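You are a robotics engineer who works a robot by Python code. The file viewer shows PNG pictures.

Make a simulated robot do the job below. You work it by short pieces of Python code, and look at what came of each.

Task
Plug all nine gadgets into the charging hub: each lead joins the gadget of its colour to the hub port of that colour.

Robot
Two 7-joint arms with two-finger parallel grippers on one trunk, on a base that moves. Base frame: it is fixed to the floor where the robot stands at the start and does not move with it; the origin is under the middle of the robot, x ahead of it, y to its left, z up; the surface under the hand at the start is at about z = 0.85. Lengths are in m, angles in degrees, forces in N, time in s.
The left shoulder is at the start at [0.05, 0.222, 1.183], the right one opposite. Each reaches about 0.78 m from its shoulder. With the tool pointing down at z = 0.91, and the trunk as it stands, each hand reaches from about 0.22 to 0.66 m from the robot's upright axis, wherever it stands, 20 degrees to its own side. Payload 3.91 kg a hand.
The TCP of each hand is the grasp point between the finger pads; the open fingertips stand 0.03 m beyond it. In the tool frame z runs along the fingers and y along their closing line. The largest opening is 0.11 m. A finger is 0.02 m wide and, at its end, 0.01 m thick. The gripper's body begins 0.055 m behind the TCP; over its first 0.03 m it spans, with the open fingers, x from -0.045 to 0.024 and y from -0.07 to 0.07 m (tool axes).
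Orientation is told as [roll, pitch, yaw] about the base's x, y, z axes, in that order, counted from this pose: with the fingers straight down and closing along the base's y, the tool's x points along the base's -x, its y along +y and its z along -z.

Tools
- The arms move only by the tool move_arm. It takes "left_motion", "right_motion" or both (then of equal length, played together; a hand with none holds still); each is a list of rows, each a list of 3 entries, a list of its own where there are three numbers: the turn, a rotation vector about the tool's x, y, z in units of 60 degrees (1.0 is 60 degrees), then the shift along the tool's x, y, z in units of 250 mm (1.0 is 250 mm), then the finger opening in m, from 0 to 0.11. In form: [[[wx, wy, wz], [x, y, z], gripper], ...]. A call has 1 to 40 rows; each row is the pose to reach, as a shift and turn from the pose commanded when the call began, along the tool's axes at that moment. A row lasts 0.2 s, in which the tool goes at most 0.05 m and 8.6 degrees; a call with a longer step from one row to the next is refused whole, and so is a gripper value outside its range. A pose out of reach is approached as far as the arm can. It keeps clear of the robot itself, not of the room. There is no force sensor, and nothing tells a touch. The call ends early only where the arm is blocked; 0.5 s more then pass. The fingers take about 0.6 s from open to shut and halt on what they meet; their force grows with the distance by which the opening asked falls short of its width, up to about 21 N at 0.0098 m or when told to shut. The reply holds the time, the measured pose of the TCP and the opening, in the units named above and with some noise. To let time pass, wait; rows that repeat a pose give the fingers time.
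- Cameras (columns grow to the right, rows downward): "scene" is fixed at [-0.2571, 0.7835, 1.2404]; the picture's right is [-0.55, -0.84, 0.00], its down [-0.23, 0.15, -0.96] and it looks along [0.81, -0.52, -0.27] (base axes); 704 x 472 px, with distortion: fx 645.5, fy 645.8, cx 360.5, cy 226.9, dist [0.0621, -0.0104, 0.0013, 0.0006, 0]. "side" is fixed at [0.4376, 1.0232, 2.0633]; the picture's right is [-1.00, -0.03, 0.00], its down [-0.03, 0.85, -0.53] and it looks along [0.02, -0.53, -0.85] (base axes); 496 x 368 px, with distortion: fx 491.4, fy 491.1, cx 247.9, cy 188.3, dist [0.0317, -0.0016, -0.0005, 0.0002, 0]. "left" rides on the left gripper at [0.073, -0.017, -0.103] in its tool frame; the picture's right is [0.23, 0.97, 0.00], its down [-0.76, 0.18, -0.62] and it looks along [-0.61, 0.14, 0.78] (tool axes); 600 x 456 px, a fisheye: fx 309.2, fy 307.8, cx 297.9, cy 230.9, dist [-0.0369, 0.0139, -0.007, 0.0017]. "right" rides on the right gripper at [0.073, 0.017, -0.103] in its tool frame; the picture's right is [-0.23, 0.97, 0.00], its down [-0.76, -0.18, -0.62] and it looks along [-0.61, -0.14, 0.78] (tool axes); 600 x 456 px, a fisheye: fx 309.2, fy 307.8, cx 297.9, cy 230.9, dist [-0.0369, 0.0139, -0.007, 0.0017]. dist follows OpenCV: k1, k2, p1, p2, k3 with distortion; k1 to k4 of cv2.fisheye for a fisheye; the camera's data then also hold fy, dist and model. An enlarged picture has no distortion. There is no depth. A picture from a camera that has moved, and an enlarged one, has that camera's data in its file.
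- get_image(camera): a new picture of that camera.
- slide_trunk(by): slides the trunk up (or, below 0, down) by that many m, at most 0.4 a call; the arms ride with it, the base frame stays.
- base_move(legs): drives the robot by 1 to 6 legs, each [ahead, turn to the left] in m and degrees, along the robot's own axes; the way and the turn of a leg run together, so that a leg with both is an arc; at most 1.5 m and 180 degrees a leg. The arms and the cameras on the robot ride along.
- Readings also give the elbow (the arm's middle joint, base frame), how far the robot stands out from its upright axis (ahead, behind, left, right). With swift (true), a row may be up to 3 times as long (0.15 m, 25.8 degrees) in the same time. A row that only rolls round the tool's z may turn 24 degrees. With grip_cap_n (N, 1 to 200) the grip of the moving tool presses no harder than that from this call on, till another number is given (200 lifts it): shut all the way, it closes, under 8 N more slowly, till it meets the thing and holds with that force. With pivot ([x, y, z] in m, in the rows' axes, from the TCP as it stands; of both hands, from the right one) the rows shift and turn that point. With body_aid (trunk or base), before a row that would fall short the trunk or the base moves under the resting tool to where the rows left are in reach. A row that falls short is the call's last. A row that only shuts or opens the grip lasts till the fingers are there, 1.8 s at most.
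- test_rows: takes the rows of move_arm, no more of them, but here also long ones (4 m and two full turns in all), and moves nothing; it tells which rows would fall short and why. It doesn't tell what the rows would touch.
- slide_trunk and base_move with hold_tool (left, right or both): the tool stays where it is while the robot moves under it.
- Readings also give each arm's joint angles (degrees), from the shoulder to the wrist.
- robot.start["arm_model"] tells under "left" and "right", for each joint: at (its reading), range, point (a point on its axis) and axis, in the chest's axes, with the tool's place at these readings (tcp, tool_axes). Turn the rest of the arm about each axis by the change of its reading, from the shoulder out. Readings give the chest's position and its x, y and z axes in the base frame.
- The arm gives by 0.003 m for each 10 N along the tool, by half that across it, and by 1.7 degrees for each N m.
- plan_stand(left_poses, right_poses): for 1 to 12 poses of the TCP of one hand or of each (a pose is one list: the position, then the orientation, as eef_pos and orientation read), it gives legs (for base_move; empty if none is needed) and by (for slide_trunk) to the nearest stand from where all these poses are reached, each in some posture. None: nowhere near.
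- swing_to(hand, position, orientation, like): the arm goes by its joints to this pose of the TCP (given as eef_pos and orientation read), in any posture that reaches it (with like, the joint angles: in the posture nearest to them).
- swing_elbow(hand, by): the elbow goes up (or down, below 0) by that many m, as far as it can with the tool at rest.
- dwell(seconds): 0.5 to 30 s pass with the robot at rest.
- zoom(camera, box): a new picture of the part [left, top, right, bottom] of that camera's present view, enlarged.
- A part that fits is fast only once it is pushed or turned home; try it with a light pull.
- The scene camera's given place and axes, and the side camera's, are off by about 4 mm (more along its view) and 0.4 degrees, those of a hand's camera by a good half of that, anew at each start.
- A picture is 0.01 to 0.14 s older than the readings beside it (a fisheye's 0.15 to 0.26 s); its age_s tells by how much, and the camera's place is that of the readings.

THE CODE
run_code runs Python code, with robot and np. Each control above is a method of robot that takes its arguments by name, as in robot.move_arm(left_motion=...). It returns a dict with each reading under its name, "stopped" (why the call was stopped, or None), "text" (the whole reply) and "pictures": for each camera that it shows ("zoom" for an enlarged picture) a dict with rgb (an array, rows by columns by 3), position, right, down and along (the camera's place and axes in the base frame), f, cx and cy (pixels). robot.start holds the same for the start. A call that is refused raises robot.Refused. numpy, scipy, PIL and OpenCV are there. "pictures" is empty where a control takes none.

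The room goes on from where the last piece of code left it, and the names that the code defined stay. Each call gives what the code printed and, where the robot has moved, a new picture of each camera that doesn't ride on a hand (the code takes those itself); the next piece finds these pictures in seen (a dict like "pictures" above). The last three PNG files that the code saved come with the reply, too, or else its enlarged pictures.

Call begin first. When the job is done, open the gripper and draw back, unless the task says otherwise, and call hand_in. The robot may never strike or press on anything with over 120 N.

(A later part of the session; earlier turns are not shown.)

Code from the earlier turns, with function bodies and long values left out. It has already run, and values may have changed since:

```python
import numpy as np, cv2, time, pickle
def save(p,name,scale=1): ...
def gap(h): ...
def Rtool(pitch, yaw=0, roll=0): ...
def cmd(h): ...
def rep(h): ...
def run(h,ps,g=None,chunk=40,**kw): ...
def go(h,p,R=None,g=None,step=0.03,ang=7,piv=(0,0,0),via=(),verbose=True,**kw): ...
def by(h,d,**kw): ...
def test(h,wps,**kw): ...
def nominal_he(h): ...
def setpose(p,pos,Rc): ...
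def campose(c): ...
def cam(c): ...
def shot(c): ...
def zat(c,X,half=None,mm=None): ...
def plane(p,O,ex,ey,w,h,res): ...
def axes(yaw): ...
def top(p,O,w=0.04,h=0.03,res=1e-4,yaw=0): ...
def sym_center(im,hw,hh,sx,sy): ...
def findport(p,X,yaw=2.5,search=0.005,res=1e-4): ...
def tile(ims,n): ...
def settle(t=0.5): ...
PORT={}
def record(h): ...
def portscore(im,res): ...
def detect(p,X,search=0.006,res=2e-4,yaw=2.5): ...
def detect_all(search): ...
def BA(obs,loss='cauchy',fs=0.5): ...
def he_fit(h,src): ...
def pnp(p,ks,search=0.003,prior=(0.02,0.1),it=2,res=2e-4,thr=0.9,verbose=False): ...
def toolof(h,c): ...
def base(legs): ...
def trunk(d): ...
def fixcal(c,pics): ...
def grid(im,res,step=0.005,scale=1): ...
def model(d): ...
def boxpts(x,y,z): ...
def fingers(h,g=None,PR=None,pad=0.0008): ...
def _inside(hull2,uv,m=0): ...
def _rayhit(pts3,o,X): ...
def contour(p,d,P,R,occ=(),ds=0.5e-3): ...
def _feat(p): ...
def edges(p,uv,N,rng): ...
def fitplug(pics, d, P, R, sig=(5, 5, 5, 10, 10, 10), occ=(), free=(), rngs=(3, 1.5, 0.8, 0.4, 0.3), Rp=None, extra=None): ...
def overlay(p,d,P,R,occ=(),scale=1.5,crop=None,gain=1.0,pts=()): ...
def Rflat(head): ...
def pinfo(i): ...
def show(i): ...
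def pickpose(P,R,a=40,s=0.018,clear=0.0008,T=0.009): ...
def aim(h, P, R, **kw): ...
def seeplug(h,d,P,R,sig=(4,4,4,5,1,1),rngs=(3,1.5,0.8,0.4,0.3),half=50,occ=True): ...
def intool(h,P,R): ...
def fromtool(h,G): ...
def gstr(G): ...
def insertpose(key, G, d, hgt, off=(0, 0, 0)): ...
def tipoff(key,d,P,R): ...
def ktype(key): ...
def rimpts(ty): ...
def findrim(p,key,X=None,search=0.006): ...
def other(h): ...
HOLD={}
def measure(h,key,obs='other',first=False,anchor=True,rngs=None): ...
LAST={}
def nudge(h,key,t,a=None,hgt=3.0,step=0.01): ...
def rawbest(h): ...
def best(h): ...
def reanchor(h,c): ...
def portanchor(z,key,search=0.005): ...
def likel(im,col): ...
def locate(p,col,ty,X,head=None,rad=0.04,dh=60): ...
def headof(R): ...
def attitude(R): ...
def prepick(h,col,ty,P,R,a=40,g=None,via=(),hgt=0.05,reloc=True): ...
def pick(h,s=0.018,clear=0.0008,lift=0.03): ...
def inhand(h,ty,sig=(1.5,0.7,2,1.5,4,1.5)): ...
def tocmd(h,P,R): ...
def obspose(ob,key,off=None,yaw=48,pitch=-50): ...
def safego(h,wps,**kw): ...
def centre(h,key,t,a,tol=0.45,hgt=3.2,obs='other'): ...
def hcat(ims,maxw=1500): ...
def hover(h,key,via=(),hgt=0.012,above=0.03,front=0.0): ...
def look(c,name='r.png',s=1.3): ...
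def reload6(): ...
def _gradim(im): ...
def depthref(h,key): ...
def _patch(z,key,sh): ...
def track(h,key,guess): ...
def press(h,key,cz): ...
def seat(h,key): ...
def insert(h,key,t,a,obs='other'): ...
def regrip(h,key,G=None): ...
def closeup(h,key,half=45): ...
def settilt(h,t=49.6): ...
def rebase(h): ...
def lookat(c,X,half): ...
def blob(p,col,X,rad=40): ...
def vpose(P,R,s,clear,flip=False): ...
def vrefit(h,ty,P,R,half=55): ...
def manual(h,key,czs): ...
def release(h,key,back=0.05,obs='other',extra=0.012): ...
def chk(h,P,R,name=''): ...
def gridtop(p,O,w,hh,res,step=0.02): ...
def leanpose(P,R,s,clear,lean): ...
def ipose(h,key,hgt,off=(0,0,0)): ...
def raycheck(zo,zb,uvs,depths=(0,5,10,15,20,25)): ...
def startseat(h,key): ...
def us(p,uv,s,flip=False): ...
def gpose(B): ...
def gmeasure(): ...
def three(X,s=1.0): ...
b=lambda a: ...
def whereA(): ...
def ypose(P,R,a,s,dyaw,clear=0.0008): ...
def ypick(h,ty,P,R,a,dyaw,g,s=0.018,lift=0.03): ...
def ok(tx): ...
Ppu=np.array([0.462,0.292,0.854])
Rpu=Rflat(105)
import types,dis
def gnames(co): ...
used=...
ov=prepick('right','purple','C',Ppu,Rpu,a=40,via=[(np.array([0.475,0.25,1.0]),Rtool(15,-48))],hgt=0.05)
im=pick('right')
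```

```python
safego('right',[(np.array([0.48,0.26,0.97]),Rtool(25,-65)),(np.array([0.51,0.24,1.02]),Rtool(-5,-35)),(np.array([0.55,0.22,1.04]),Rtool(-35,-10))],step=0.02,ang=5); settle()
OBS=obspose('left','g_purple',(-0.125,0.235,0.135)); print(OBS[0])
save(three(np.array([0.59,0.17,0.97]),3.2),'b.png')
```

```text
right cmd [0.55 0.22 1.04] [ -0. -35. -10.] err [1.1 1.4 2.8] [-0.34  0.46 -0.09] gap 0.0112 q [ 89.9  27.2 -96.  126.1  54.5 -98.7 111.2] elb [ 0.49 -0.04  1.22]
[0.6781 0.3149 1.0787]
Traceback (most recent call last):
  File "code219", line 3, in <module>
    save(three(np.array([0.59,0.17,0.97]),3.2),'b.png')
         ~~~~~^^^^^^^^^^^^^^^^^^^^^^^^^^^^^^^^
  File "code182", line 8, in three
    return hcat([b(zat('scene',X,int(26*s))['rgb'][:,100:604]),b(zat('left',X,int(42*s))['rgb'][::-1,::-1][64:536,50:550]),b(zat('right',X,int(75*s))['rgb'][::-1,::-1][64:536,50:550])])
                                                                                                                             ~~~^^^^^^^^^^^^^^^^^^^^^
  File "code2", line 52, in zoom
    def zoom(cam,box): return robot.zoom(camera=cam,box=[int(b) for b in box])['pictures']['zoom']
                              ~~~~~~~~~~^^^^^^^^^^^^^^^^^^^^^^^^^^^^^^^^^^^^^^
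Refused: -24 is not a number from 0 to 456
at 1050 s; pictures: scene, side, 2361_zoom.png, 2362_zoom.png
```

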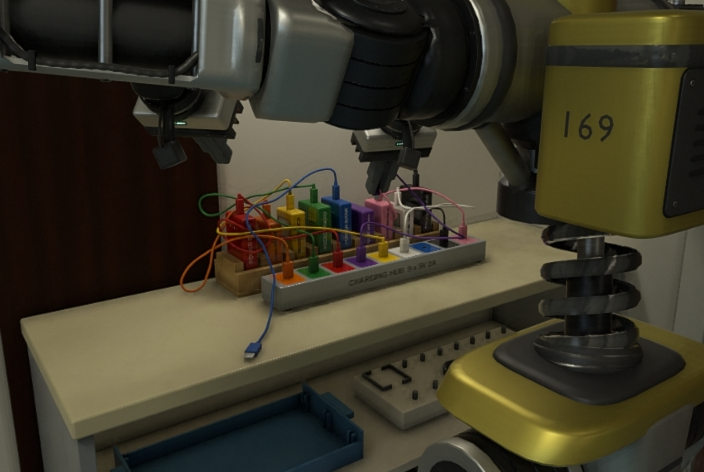

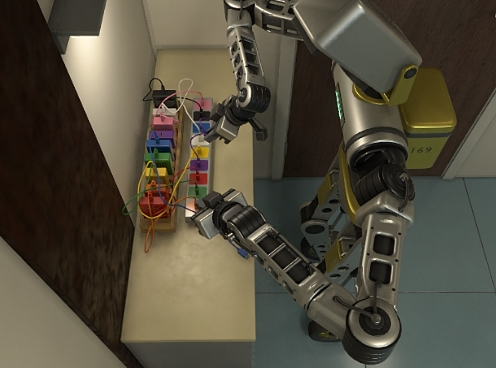

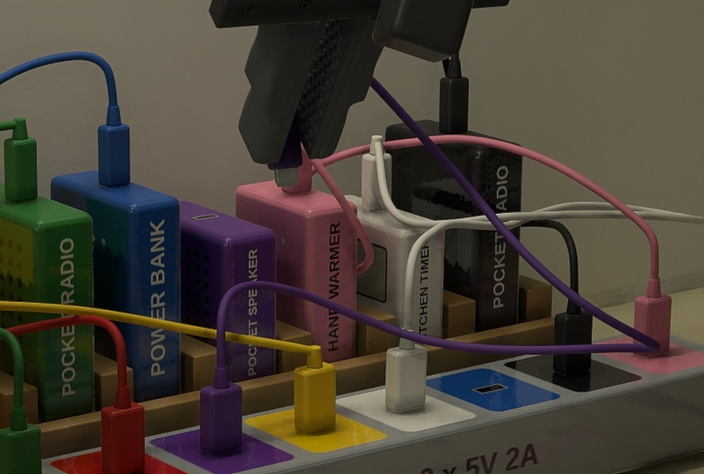

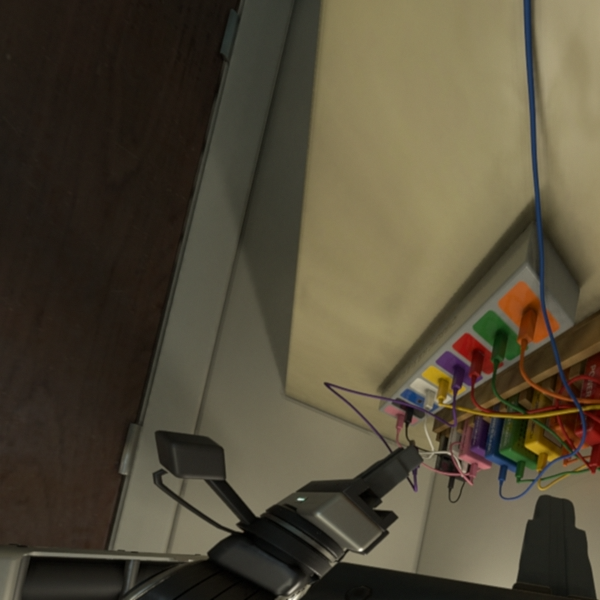

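```python
settilt('right',50.3)
safego('left',[(np.array([0.60,0.38,1.11]),Rtool(-50,-48)),OBS],step=0.025); 
Pt,Rt=ipose('right','g_purple',0.05,off=(-0.04,0.003,0))
safego('right',[(np.array([0.60,0.19,1.06]),Rtool(-48,0)),(Pt,Rt)],step=0.02,ang=5); settle()
save(three(PORT['g_purple']+[-0.02,0,0.03],2.4),'b.png')
```

```text
left cmd [0.6781 0.3149 1.0787] [  0. -50. -48.] err [-3.68  2.84  1.04] [-0.06 -0.23 -0.45] gap 0.0 q [ 105.7   31.5 -115.4  100.7   75.4  -23.7   31.4] elb [0.43 0.66 1.29]
right cmd [0.6455 0.1631 1.036 ] [  0.4 -50.4   2.2] err [-0.32 -1.09  0.66] [-0.18  0.46 -0.33] gap 0.0112 q [  88.4   43.5 -104.1  121.6   29.7  -74.7   93.4] elb [ 0.45 -0.12  1.22]
at 1055 s; pictures: scene, side, b.png
```

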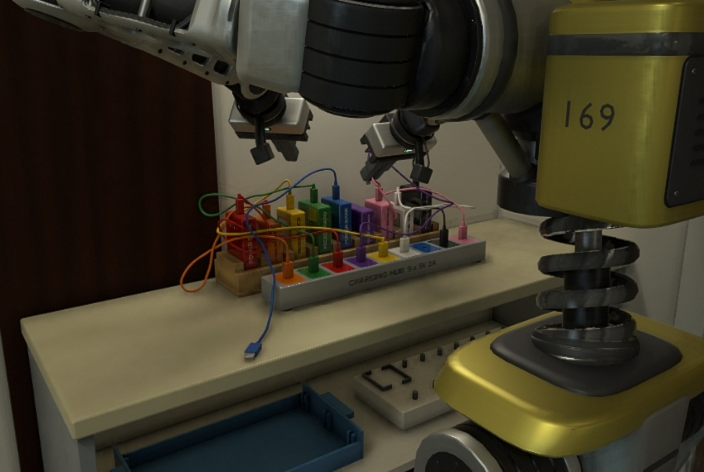

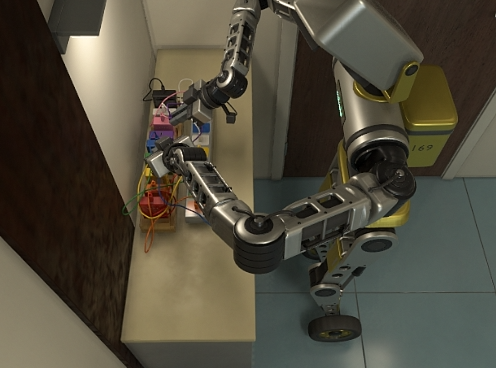

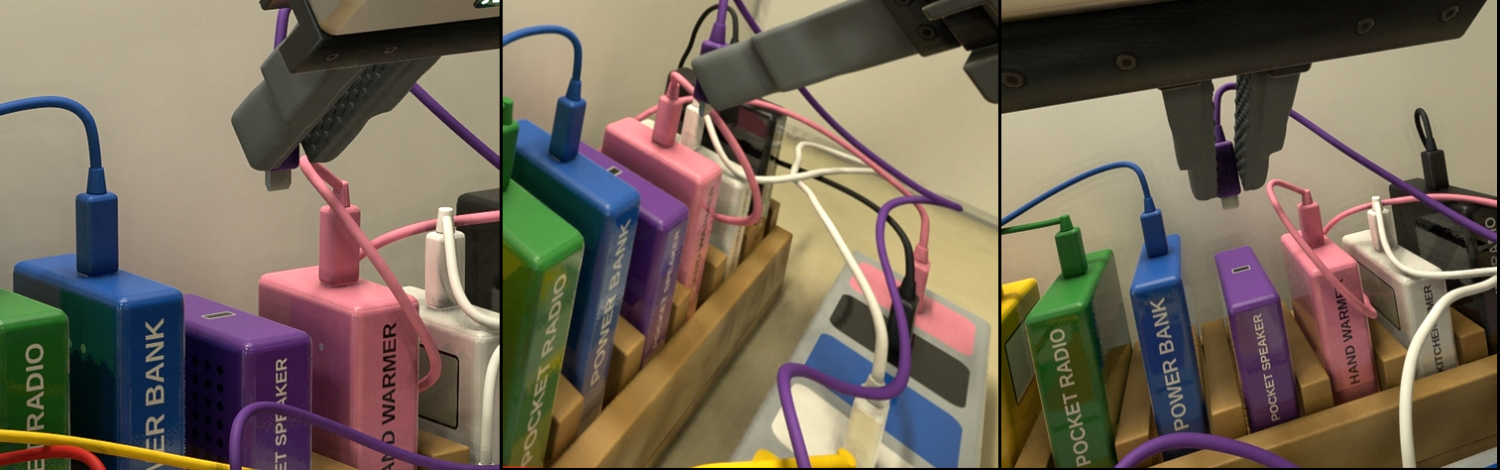

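```python
OBS=obspose('left','g_purple',(-0.135,0.225,0.155)); safego('left',[OBS])
hover('right','g_purple',hgt=0.012,above=0.02)
t,a=measure('right','g_purple',first=True)
save(hcat(LAST['ims']+LAST['vs']),'a.png')
save(three(PORT['g_purple']+[0,0,0.025],1.6),'b.png')
```

```text
left cmd [0.6681 0.3049 1.0987] [  0. -50. -48.] err [-3.98  1.54  1.44] [-0.02 -0.28 -0.37] gap 0.0 q [ 106.8   31.1 -113.8  102.9   73.3  -26.2   35.3] elb [0.43 0.65 1.3 ]
right cmd [0.6855 0.1601 0.998 ] [  0.2 -50.2   2.5] err [-0.12  1.41  3.06] [-0.12  0.35 -0.51] gap 0.0111 q [  83.5   40.4 -105.2  110.5   25.4  -67.1   92.5] elb [ 0.45 -0.11  1.21]
tip [ 0.21  1.45 12.4 ] ang [-0.2  1.2 -0.2] rim 0.43 0.48 inl 0.80 n 128 in hand [ 5.73 -0.13 39.41] tilt 51.6 side -0.3 twist 0.0
at 1057 s; pictures: scene, side, a.png, b.png
```

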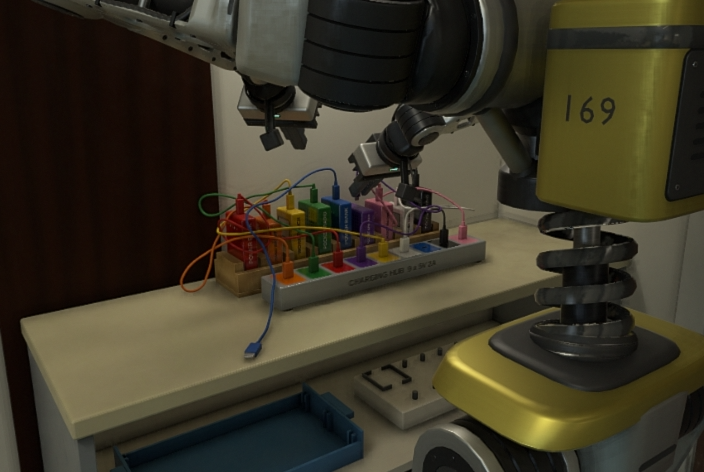

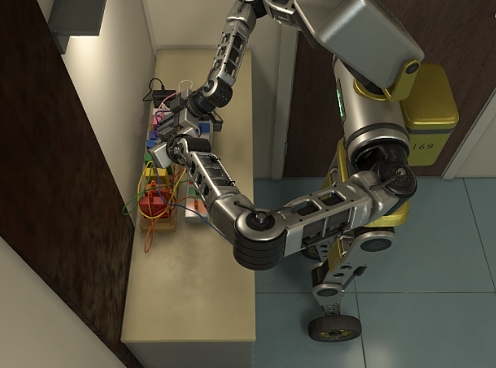

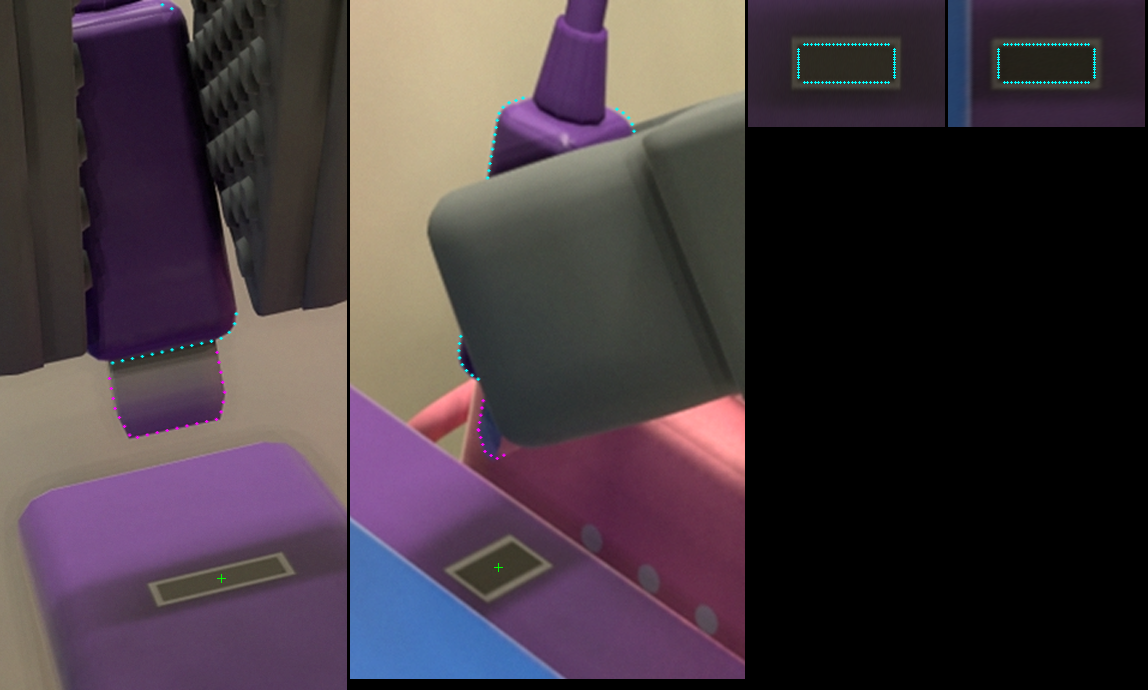

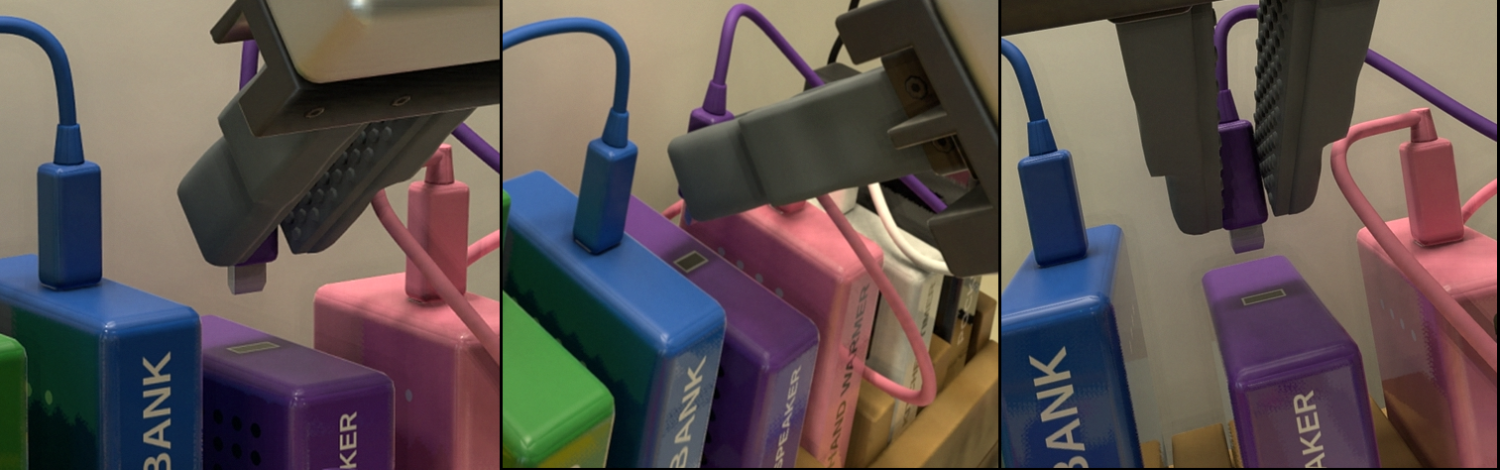

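```python
print(insert('right','g_purple',t,a))
```

```text
tip [ 0.12 -0.21  4.06] ang [-0.2  0.5  0.4] rim 0.32 0.43 inl 0.93 n 132 in hand [ 5.73 -0.13 39.41] tilt 51.7 side -0.4 twist 0.0
   cz -3.5 tip -1.85 shoulder 4.65 lag 1.7 (read 0.8) dy 0.2 ncc 0.64 slip -0.18
   cz -7.5 tip -3.85 shoulder 2.65 lag 3.7 (read 4.6) dy 0.2 ncc 0.51 slip -0.11
   cz -11.0 tip -4.65 shoulder 1.85 lag 6.3 (read 3.4) dy 1.4 ncc 0.35 slip 0.40
   cz -12.8 tip -4.90 shoulder 1.60 lag 7.9 (read 5.1) dy 1.6 ncc 0.36 slip 0.28
   cz -14.1 tip -4.95 shoulder 1.55 lag 9.2 (read 6.3) dy 1.6 ncc 0.35 slip 0.25
NOT GOING IN
False
at 1064 s; pictures: scene, side, z0.png, z1.png
```

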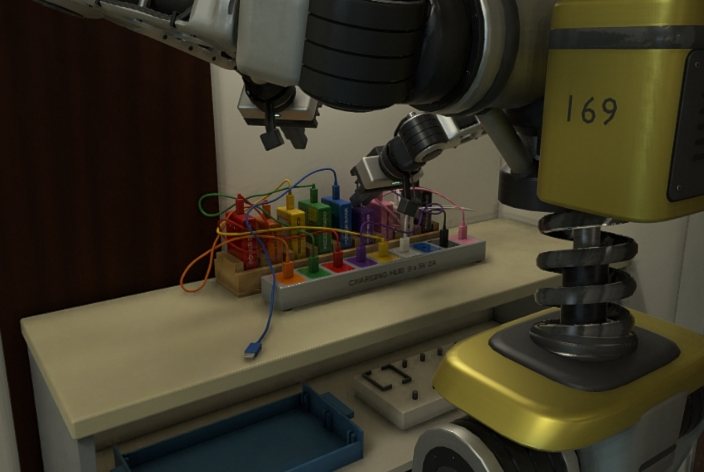

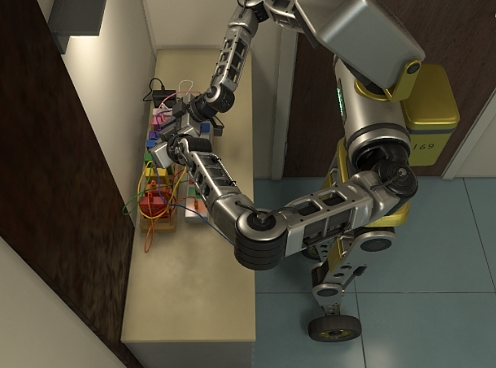

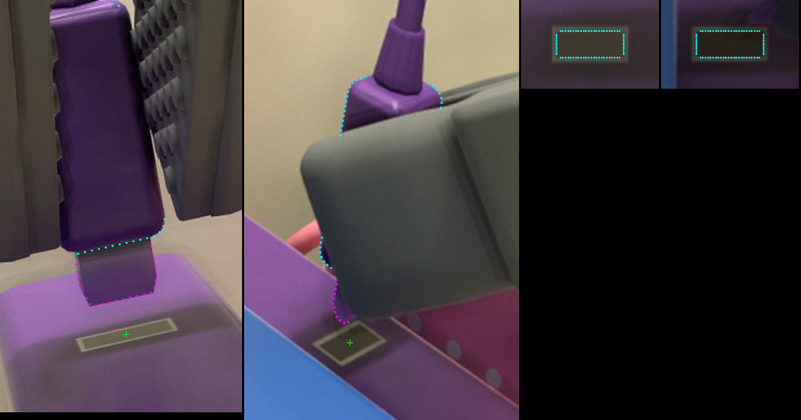

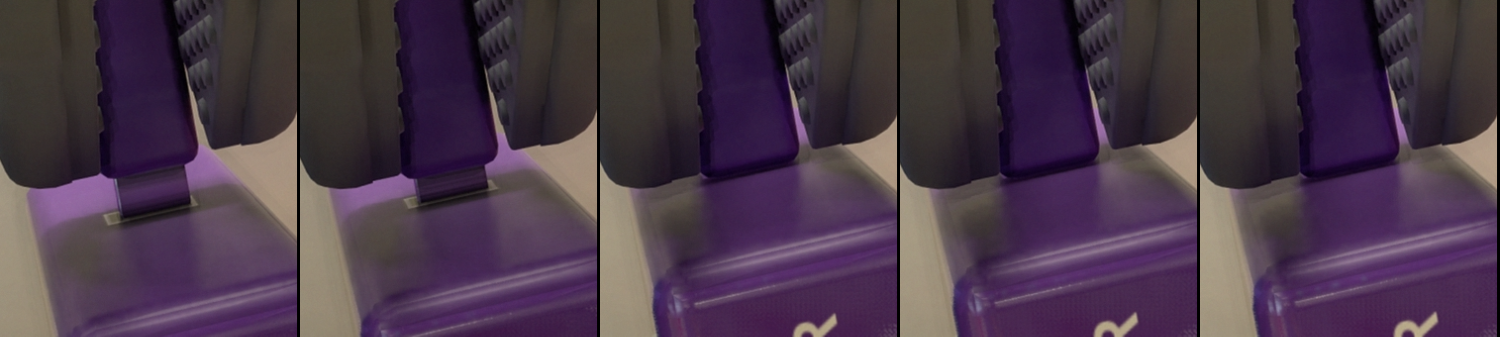

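```python
im=release('right','g_purple',back=0.018,extra=0.008); save(im,'a.png')
save(three(PORT['g_purple']+[-0.005,-0.01,0.03],1.8),'b.png')
```

```text
at 1067 s; pictures: scene, side, a.png, b.png
```

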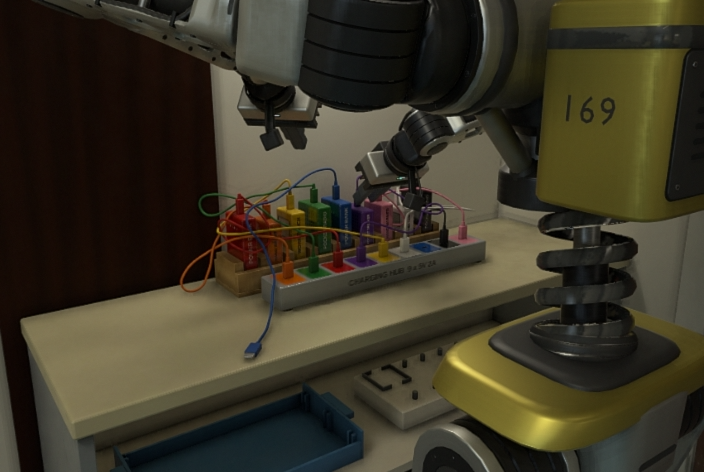

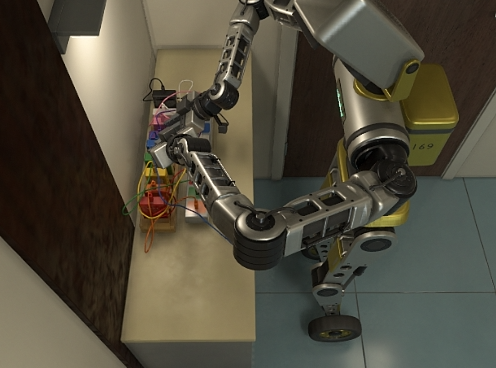

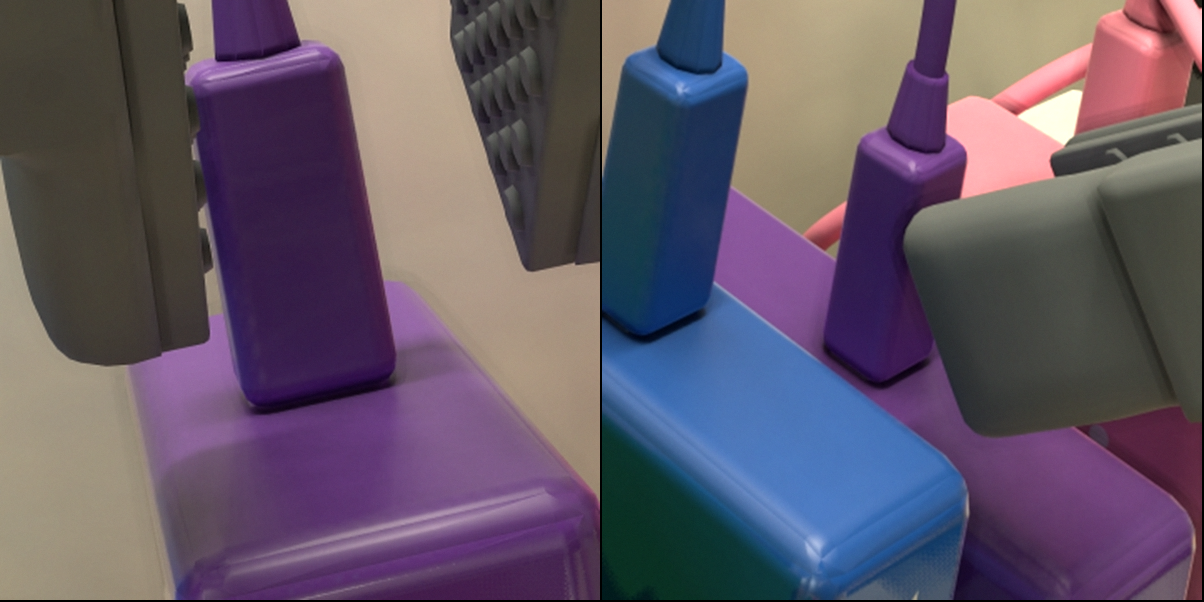

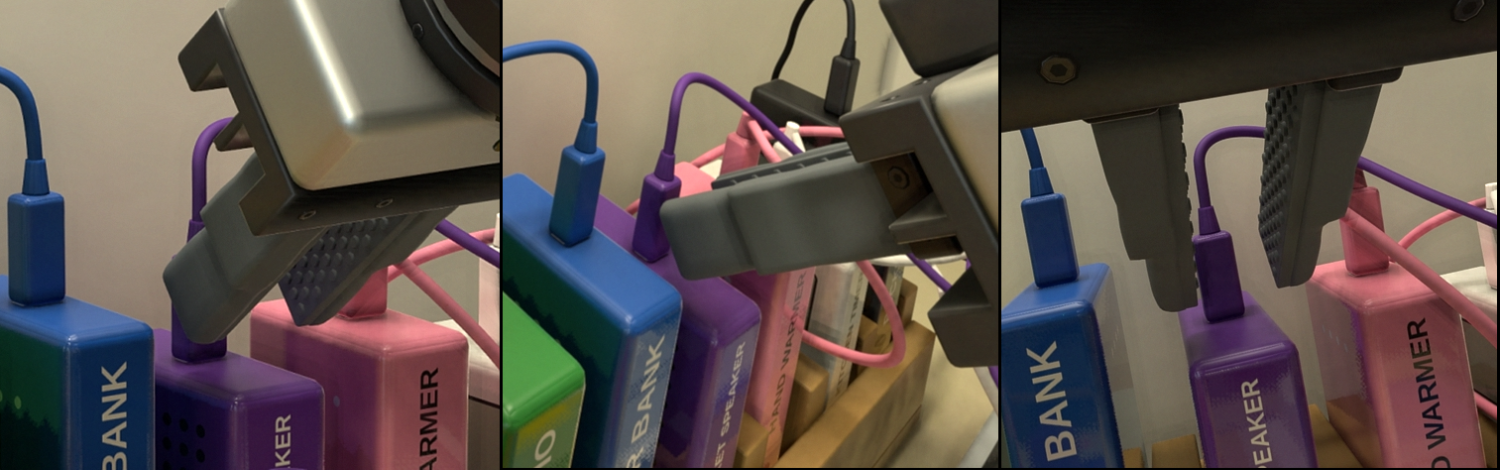

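```python
P,R=cmd('right')
go('right',P-R[:,2]*0.03,R,step=0.008); settle()
save(three(PORT['g_purple']+[-0.04,-0.03,0.02],2.8),'b.png')
```

```text
right cmd [0.6472 0.1565 1.0066] [  0.4 -51.4   2.5] err [-1.35 -0.18  1.25] [-0.4   0.72 -0.34] gap 0.0198 q [  83.4   44.1 -105.6  120.5   22.4  -73.    95.3] elb [ 0.44 -0.12  1.21]
at 1069 s; pictures: scene, side, b.png
```

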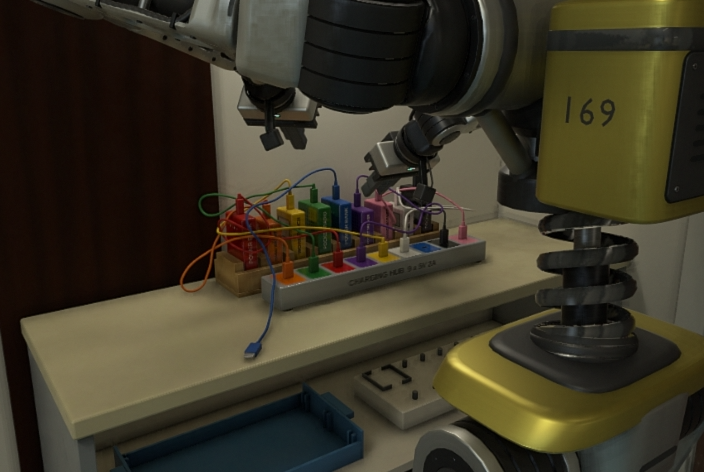

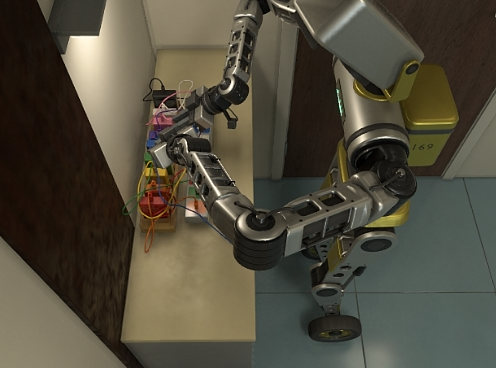

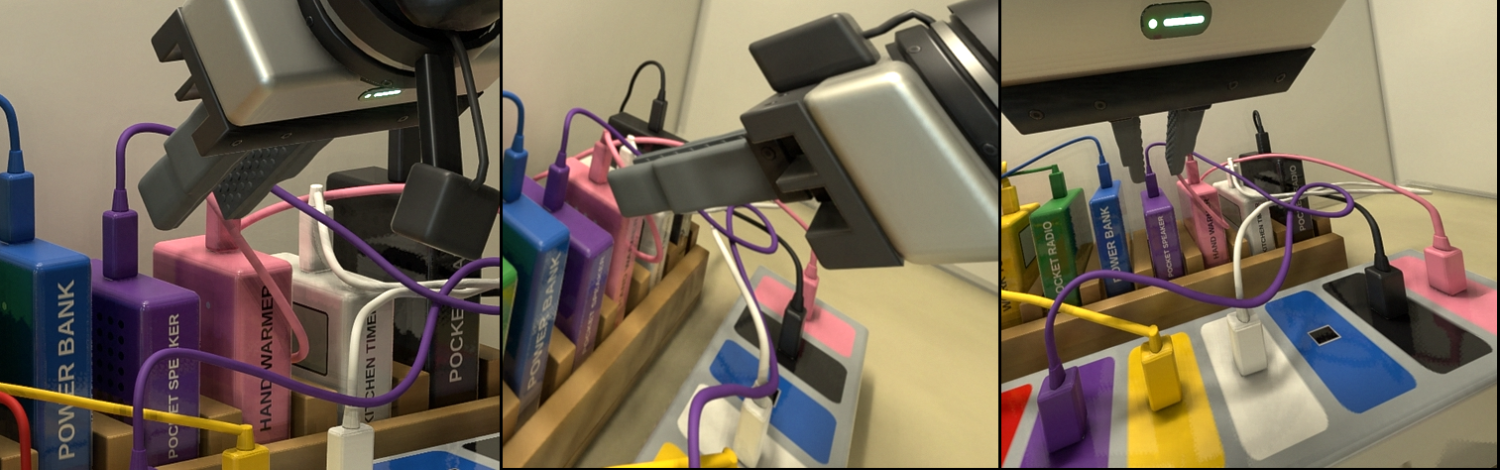

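```python
P,R=cmd('right')
safego('right',[(P-R[:,2]*0.04+[0,0,0.015],R),(np.array([0.54,0.12,1.09]),Rtool(-35,5))],step=0.015,ang=5)
safego('left',[(np.array([0.60,0.38,1.12]),Rtool(-45,-46)),(np.array([0.50,0.46,1.06]),Rtool(-10,-42))],step=0.025,ang=6); settle()
pl=shot('left'); pr=shot('right')
save(hcat([np.clip(pl['rgb'][::-1,::-1]*1.4,0,255).astype(np.uint8),np.clip(pr['rgb'][::-1,::-1]*1.4,0,255).astype(np.uint8)]),'a.png')
z=zat('scene',(0.452,0.487,0.854),30); Pbl,Rbl=locate(z,'blue','A',(0.452,0.487),140,0.03,40)
z1=zat('scene',(0.6,0.28,0.93),150)
save(hcat([np.clip(z['rgb']*1.4,0,255).astype(np.uint8),np.clip(z1['rgb']*1.5,0,255).astype(np.uint8)]),'b.png')
```

```text
right cmd [0.54 0.12 1.09] [  0. -35.   5.] err [ 3.  -0.4  4.2] [ 0.03  0.6  -0.14] gap 0.0198 q [ 97.4  58.4 -95.8 140.5  58.8 -82.2  83.4] elb [ 0.39 -0.18  1.27]
left cmd [0.5  0.46 1.06] [  0. -10. -42.] err [-2.4  1.6  0.8] [-0.28 -0.02 -0.54] gap 0.0 q [ 122.5   49.9 -125.   128.3   96.3  -61.4   26.4] elb [0.35 0.73 1.34]
located blue A [0.4551 0.486  0.854 ] head 136 score 0.79
at 1075 s; pictures: scene, side, a.png, b.png
```

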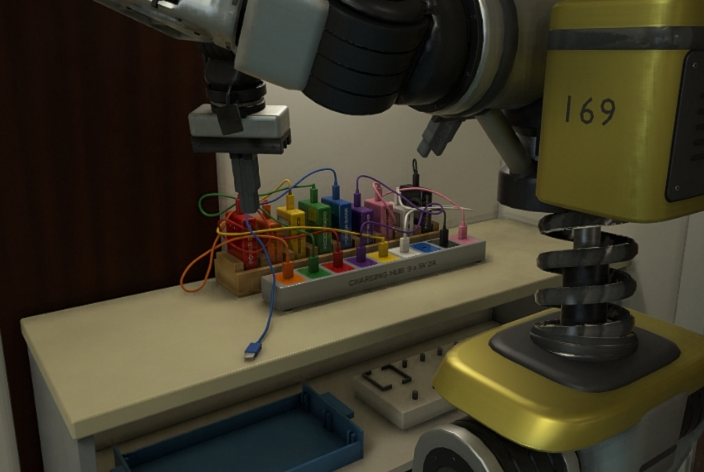

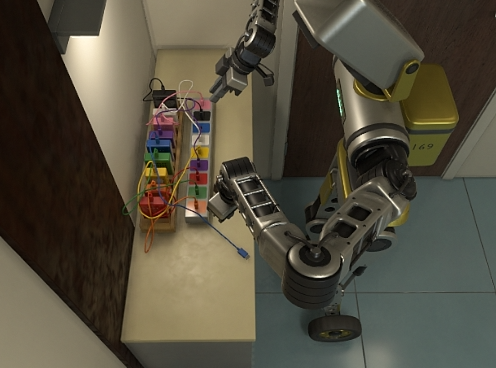

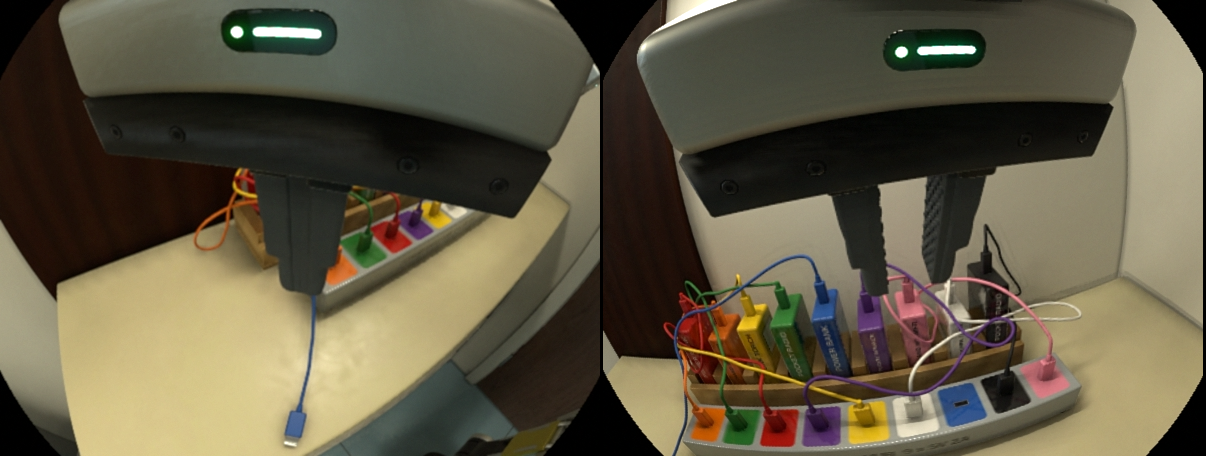

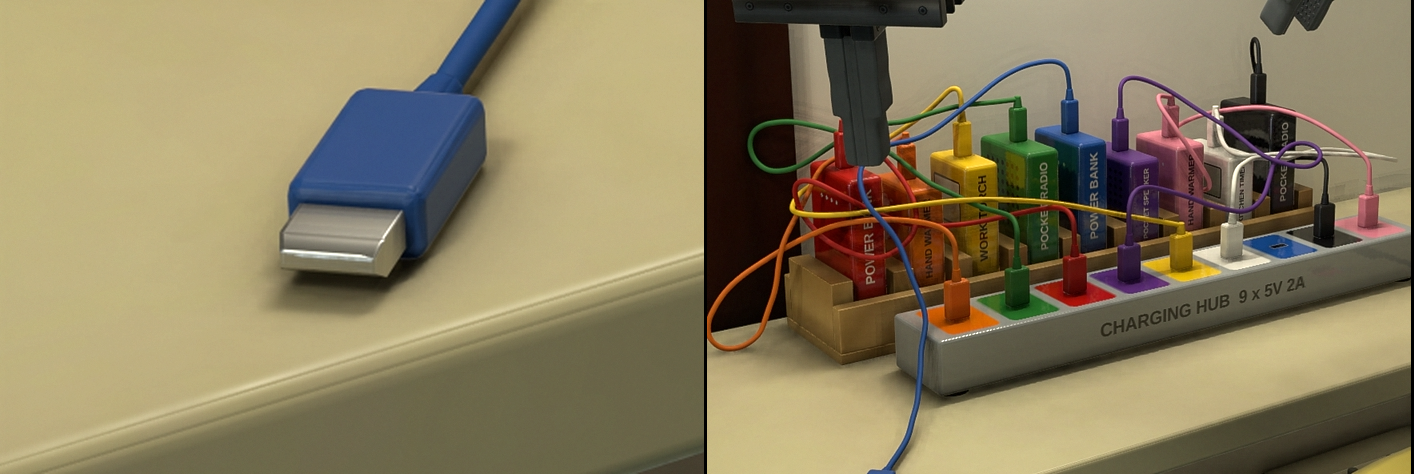

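```python
Pt,Rt=vpose(Pbl,Rbl,0.013,0.0045); Pg,Rg=tocmd('left',Pt,Rt)
print('left grasp',ok(test('left',[(Pg+[0,0,0.05],Rg),(Pg,Rg)])))
for (x_,y_,hd_) in ((0.50,0.33,100),(0.49,0.34,110),(0.48,0.35,120),(0.48,0.37,120),(0.47,0.38,130),(0.49,0.30,105)):
    Pq=np.array([x_,y_,0.854]); Rq=Rflat(hd_)
    Pt,Rt=tocmd('left',*vpose(Pq,Rq,0.013,0.0045))
    l_=ok(test('left',[(Pg+[0,0,0.05],Rg),(Pt+[0,0,0.05],Rt),(Pt,Rt)]))
    Pt,Rt=tocmd('right',*pickpose(Pq,Rq,40))
    r_=ok(test('right',[(np.array([0.50,0.22,1.02]),Rtool(-10,-20)),(np.array([0.48,0.25,1.0]),Rtool(15,-48)),(Pt+[0,0,0.05],Rt),(Pt,Rt)]))
    print(x_,y_,hd_,'L',l_,'| R',r_); chk('right',Pt,Rt)
```

```text
left grasp ok
0.5 0.33 100 L ok | R ok
 right near [ 55.  34. -88. 100.  84. -45. 139.] e 0.0001 m 33 | best (array([  15.,   12.,  -31.,  100., -127.,   86.,  -59.]), 29)
0.49 0.34 110 L ok | R ok
 right near [ 56.  30. -88.  95.  91. -50. 126.] e 0.0001 m 46 | best (array([  19.,   11.,  -35.,   95., -123.,   89.,  -66.]), 26)
0.48 0.35 120 L ok | R ok
 right near [ 57.  26. -88.  90.  97. -56. 115.] e 0.0000 m 49 | best (array([  39.,   21.,  -63.,   90., -100.,   74.,  -66.]), 41)
0.48 0.37 120 L ok | R ok
 right near [ 57.  22. -88.  87.  96. -56. 116.] e 0.0000 m 45 | best (array([  42.,   19.,  -66.,   87., -100.,   71.,  -64.]), 42)
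0.47 0.38 130 L ok | R ok
 right near [ 59.  17. -88.  81. 100. -62. 106.] e 0.0000 m 40 | best (array([ 43.,  14., -66.,  81., -98.,  78., -73.]), 37)
0.49 0.3 105 L ok | R ok
 right near [ 56.  39. -89. 101.  91. -46. 128.] e 0.0001 m 43 | best (array([  15.,   17.,  -31.,  101., -121.,   88.,  -64.]), 27)
at 1075 s; pictures: scene, side
```

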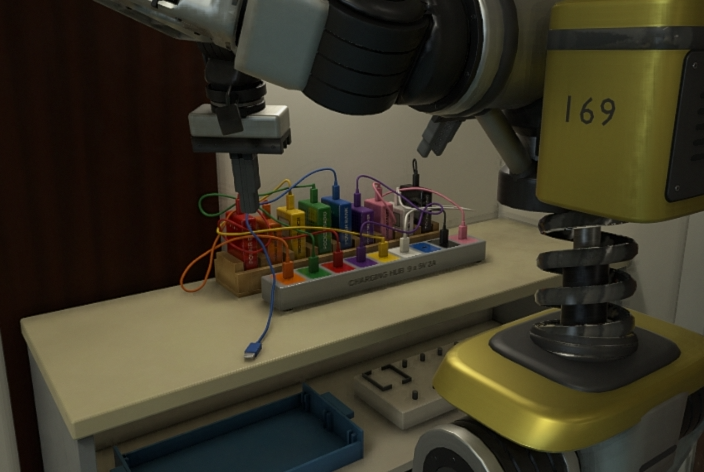

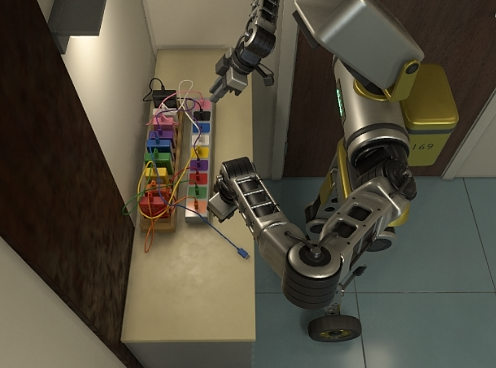

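```python
for dy in (0,-10,-20):
    Pt,Rt=tocmd('right',*ypose(Pbl,Rbl,40,0.018,dy)); chk('right',Pt,Rt)
    print(test('right',[(np.array([0.50,0.22,1.02]),Rtool(-10,-20)),(np.array([0.48,0.28,0.98]),Rtool(20,-45)),(Pt+[0,0,0.04],Rt),(Pt,Rt)])[:400])
```

```text
right near [ 58.  -6. -86.  59.  98. -67. 102.] e 0.0001 m 17 | best (array([ 51.,  -6., -75.,  59., -93.,  74., -78.]), 17)
every row is in reach
 right near [ 56.  -1. -86.  68.  92. -60. 115.] e 0.0000 m 22 | best (array([ 51.,  -1., -79.,  68., -95.,  65., -65.]), 22)
every row is in reach
 right near [ 54.   3. -86.  76.  84. -54. 130.] e 0.0000 m 26 | best (array([  49.,    2.,  -79.,   76., -102.,   60.,  -51.]), 25)
every row is in reach
at 1075 s; pictures: scene, side
```

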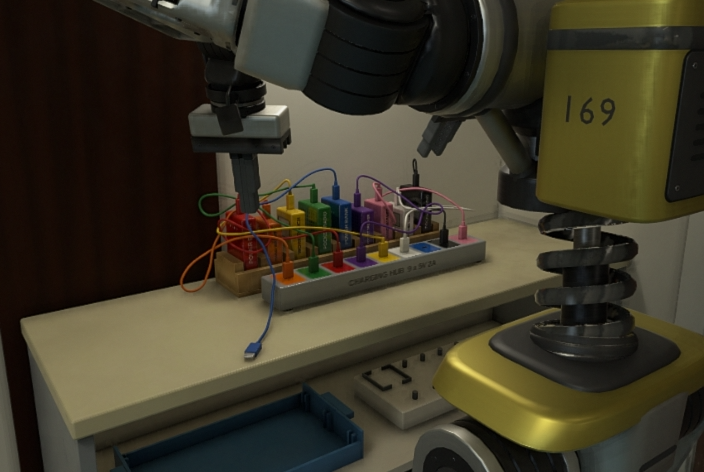

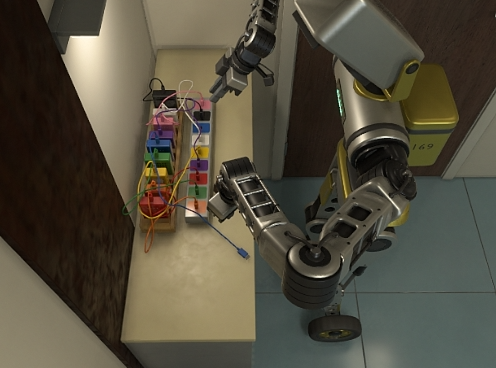

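```python
for cand in [(np.array([0.50,0.68,1.12]),Rtool(-20,-20)),(np.array([0.48,0.70,1.10]),Rtool(-10,-10))]:
    tx=test('left',[cand]); print(tx[:200])
    if 'every row' in tx: safego('left',[cand],step=0.03,ang=6); break
settle()
for dy in (0,-10):
    Pt,Rt=ypose(Pbl,Rbl,40,0.018,dy)
    print(dy,[np.round(Pt-Rt[:,2]*k,3) for k in (0.055,0.135,0.19)])
    Pt,Rt=tocmd('right',Pt,Rt)
    print(test('right',[(np.array([0.50,0.22,1.04]),Rtool(-10,-20)),(np.array([0.47,0.32,1.0]),Rtool(20,-45)),(Pt+[0,0,0.06],Rt),(Pt,Rt)])[:400])
```

```text
every row is in reach
left cmd [0.5  0.68 1.12] [ -0. -20. -20.] err [-0.6  1.7 -0.7] [-0.31 -0.31 -0.47] gap 0.0 q [ 126.4   92.9 -114.1  118.8   93.5  -81.3    3. ] elb [0.17 0.8  1.24]
0 [array([0.502, 0.441, 0.922]), array([0.539, 0.405, 0.983]), array([0.564, 0.381, 1.025])]
every row is in reach
-10 [array([0.495, 0.435, 0.922]), array([0.525, 0.393, 0.983]), array([0.546, 0.365, 1.025])]
every row is in reach
at 1077 s; pictures: scene, side
```

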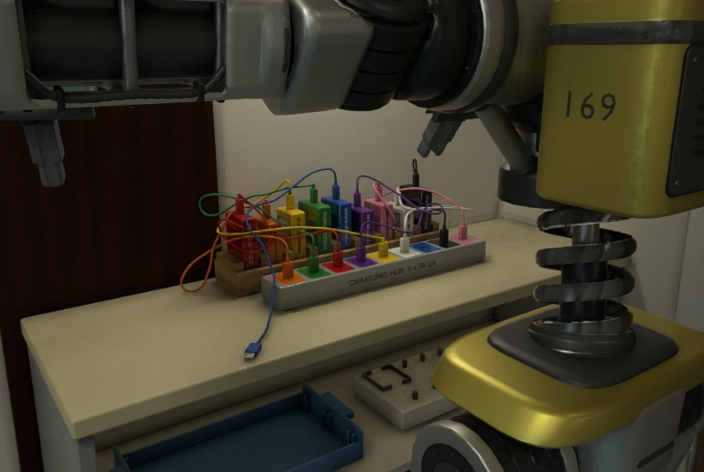

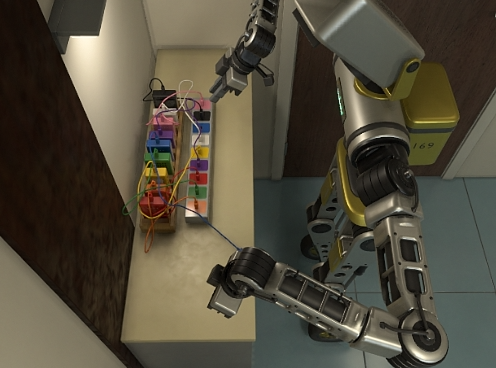

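```python
DY=-12
Pt,Rt=tocmd('right',*ypose(Pbl,Rbl,40,0.018,DY))
safego('right',[(np.array([0.50,0.22,1.05]),Rtool(-10,-20)),(np.array([0.46,0.34,1.02]),Rtool(20,-48)),(Pt+[0,0,0.10],Rt),(Pt+[0,0,0.05],Rt)],g=0.04,step=0.025,ang=6); settle()
z=zat('right',Pbl-0.01*Rbl[:,2],70); Pbl,Rbl=locate(z,'blue','A',Pbl-0.013*Rbl[:,2],headof(Rbl),0.015,24)
Pbl,Rbl,i_,ov=vrefit('right','A',Pbl,Rbl,70); save(ov,'a.png')
z1=zat('scene',(0.53,0.41,0.93),90); z2=zat('side',(0.53,0.41,0.93),60)
save(hcat([np.clip(z1['rgb']*1.5,0,255).astype(np.uint8),np.clip(z2['rgb']*1.3,0,255).astype(np.uint8)]),'b.png')
```

```text
right cmd [0.4769 0.4621 0.9249] [ -0.2  39.8 -56.1] err [ 3.04 -3.4  -0.54] [-0.21  0.48 -0.08] gap 0.0402 q [ 61.6   1.8 -85.5  75.8  94.4 -61.4 123.7] elb [0.47 0.08 1.1 ]
located blue A [0.4522 0.4885 0.854 ] head 139.0 score 1.02
[0.4521 0.4884 0.8537] head 139.2 rise -0.1 roll -0.9 x [-0.3  -0.16 -0.05  0.19 -0.1   0.92] sd [0.44 0.05 0.11 0.18 0.84 0.72] n 207 inl 0.88 med 0.017
at 1083 s; pictures: scene, side, a.png, b.png
```

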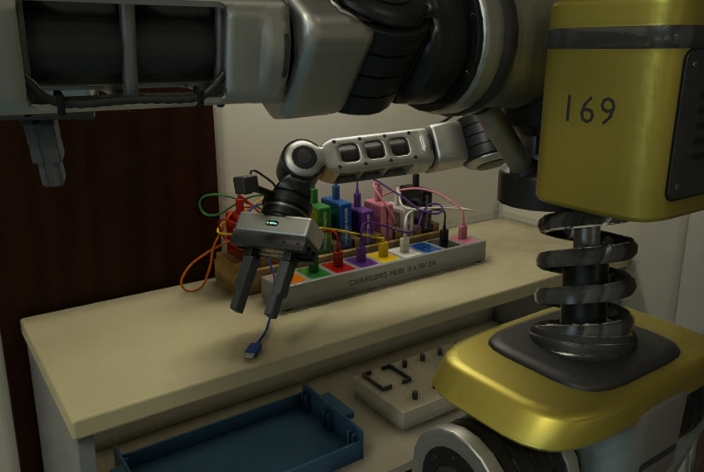

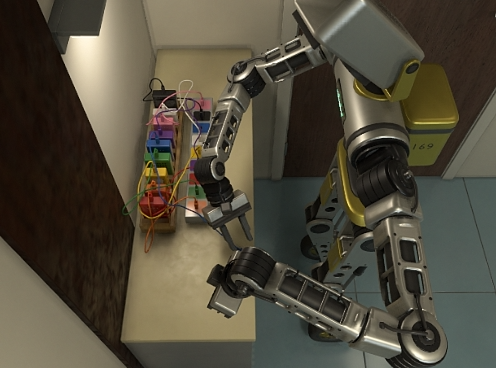

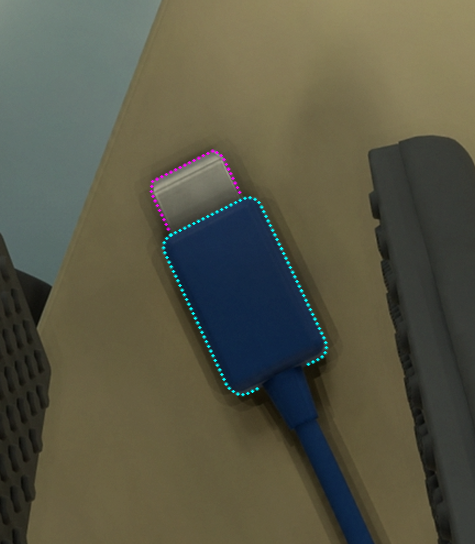

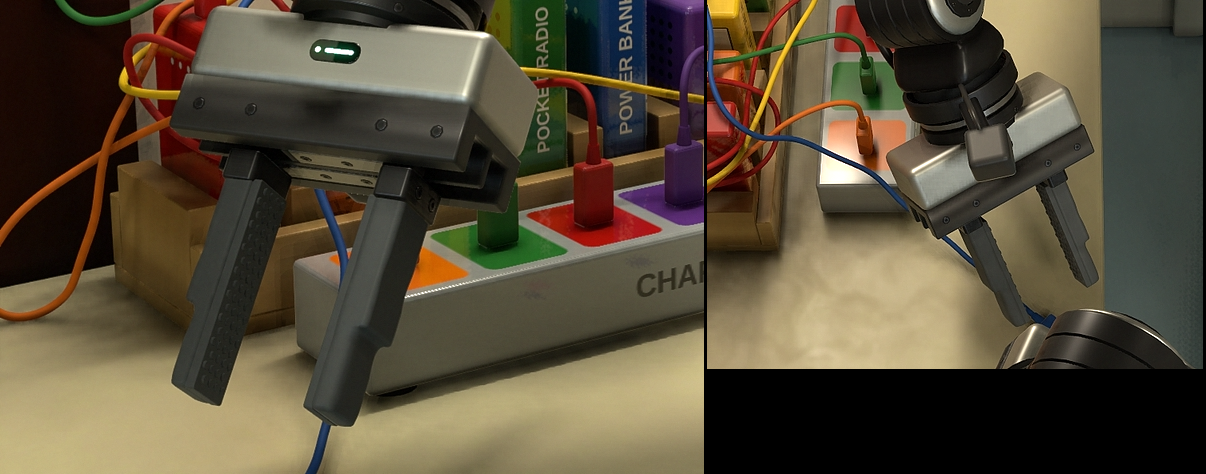

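```python
Pt,Rt=ypose(Pbl,Rbl,40,0.018,DY); aim('right',Pt+[0,0,0.02],Rt,g=0.032,step=0.01); settle()
Pbl,Rbl,i_,ov=vrefit('right','A',Pbl,Rbl,60); save(ov,'a.png')
z1=zat('scene',(0.55,0.40,0.91),70); z2=zat('side',(0.55,0.40,0.92),45); z3=zat('left',(0.55,0.40,0.92),60)
save(hcat([np.clip(q['rgb']*1.5,0,255).astype(np.uint8) for q in (z1,z2)]),'b.png')
if z3 is not None: save(np.clip(z3['rgb'][::-1,::-1]*1.5,0,255).astype(np.uint8),'c.png')
```

```text
right cmd [0.4734 0.4677 0.8974] [  0.1  40.2 -53. ] err [ 0.48 -0.46  3.71] [-0.26  0.73 -0.32] gap 0.0318 q [ 58.7  -1.1 -86.   70.3  94.7 -61.4 117.5] elb [0.46 0.1  1.08]
[0.4535 0.4874 0.8543] head 139.1 rise -0.2 roll -0.5 x [ 0.57  0.15 -1.67 -0.07 -0.09 -0.42] sd [0.38 0.04 0.09 0.17 0.81 0.78] n 207 inl 0.93 med 0.018
at 1084 s; pictures: scene, side, a.png, b.png, c.png
```

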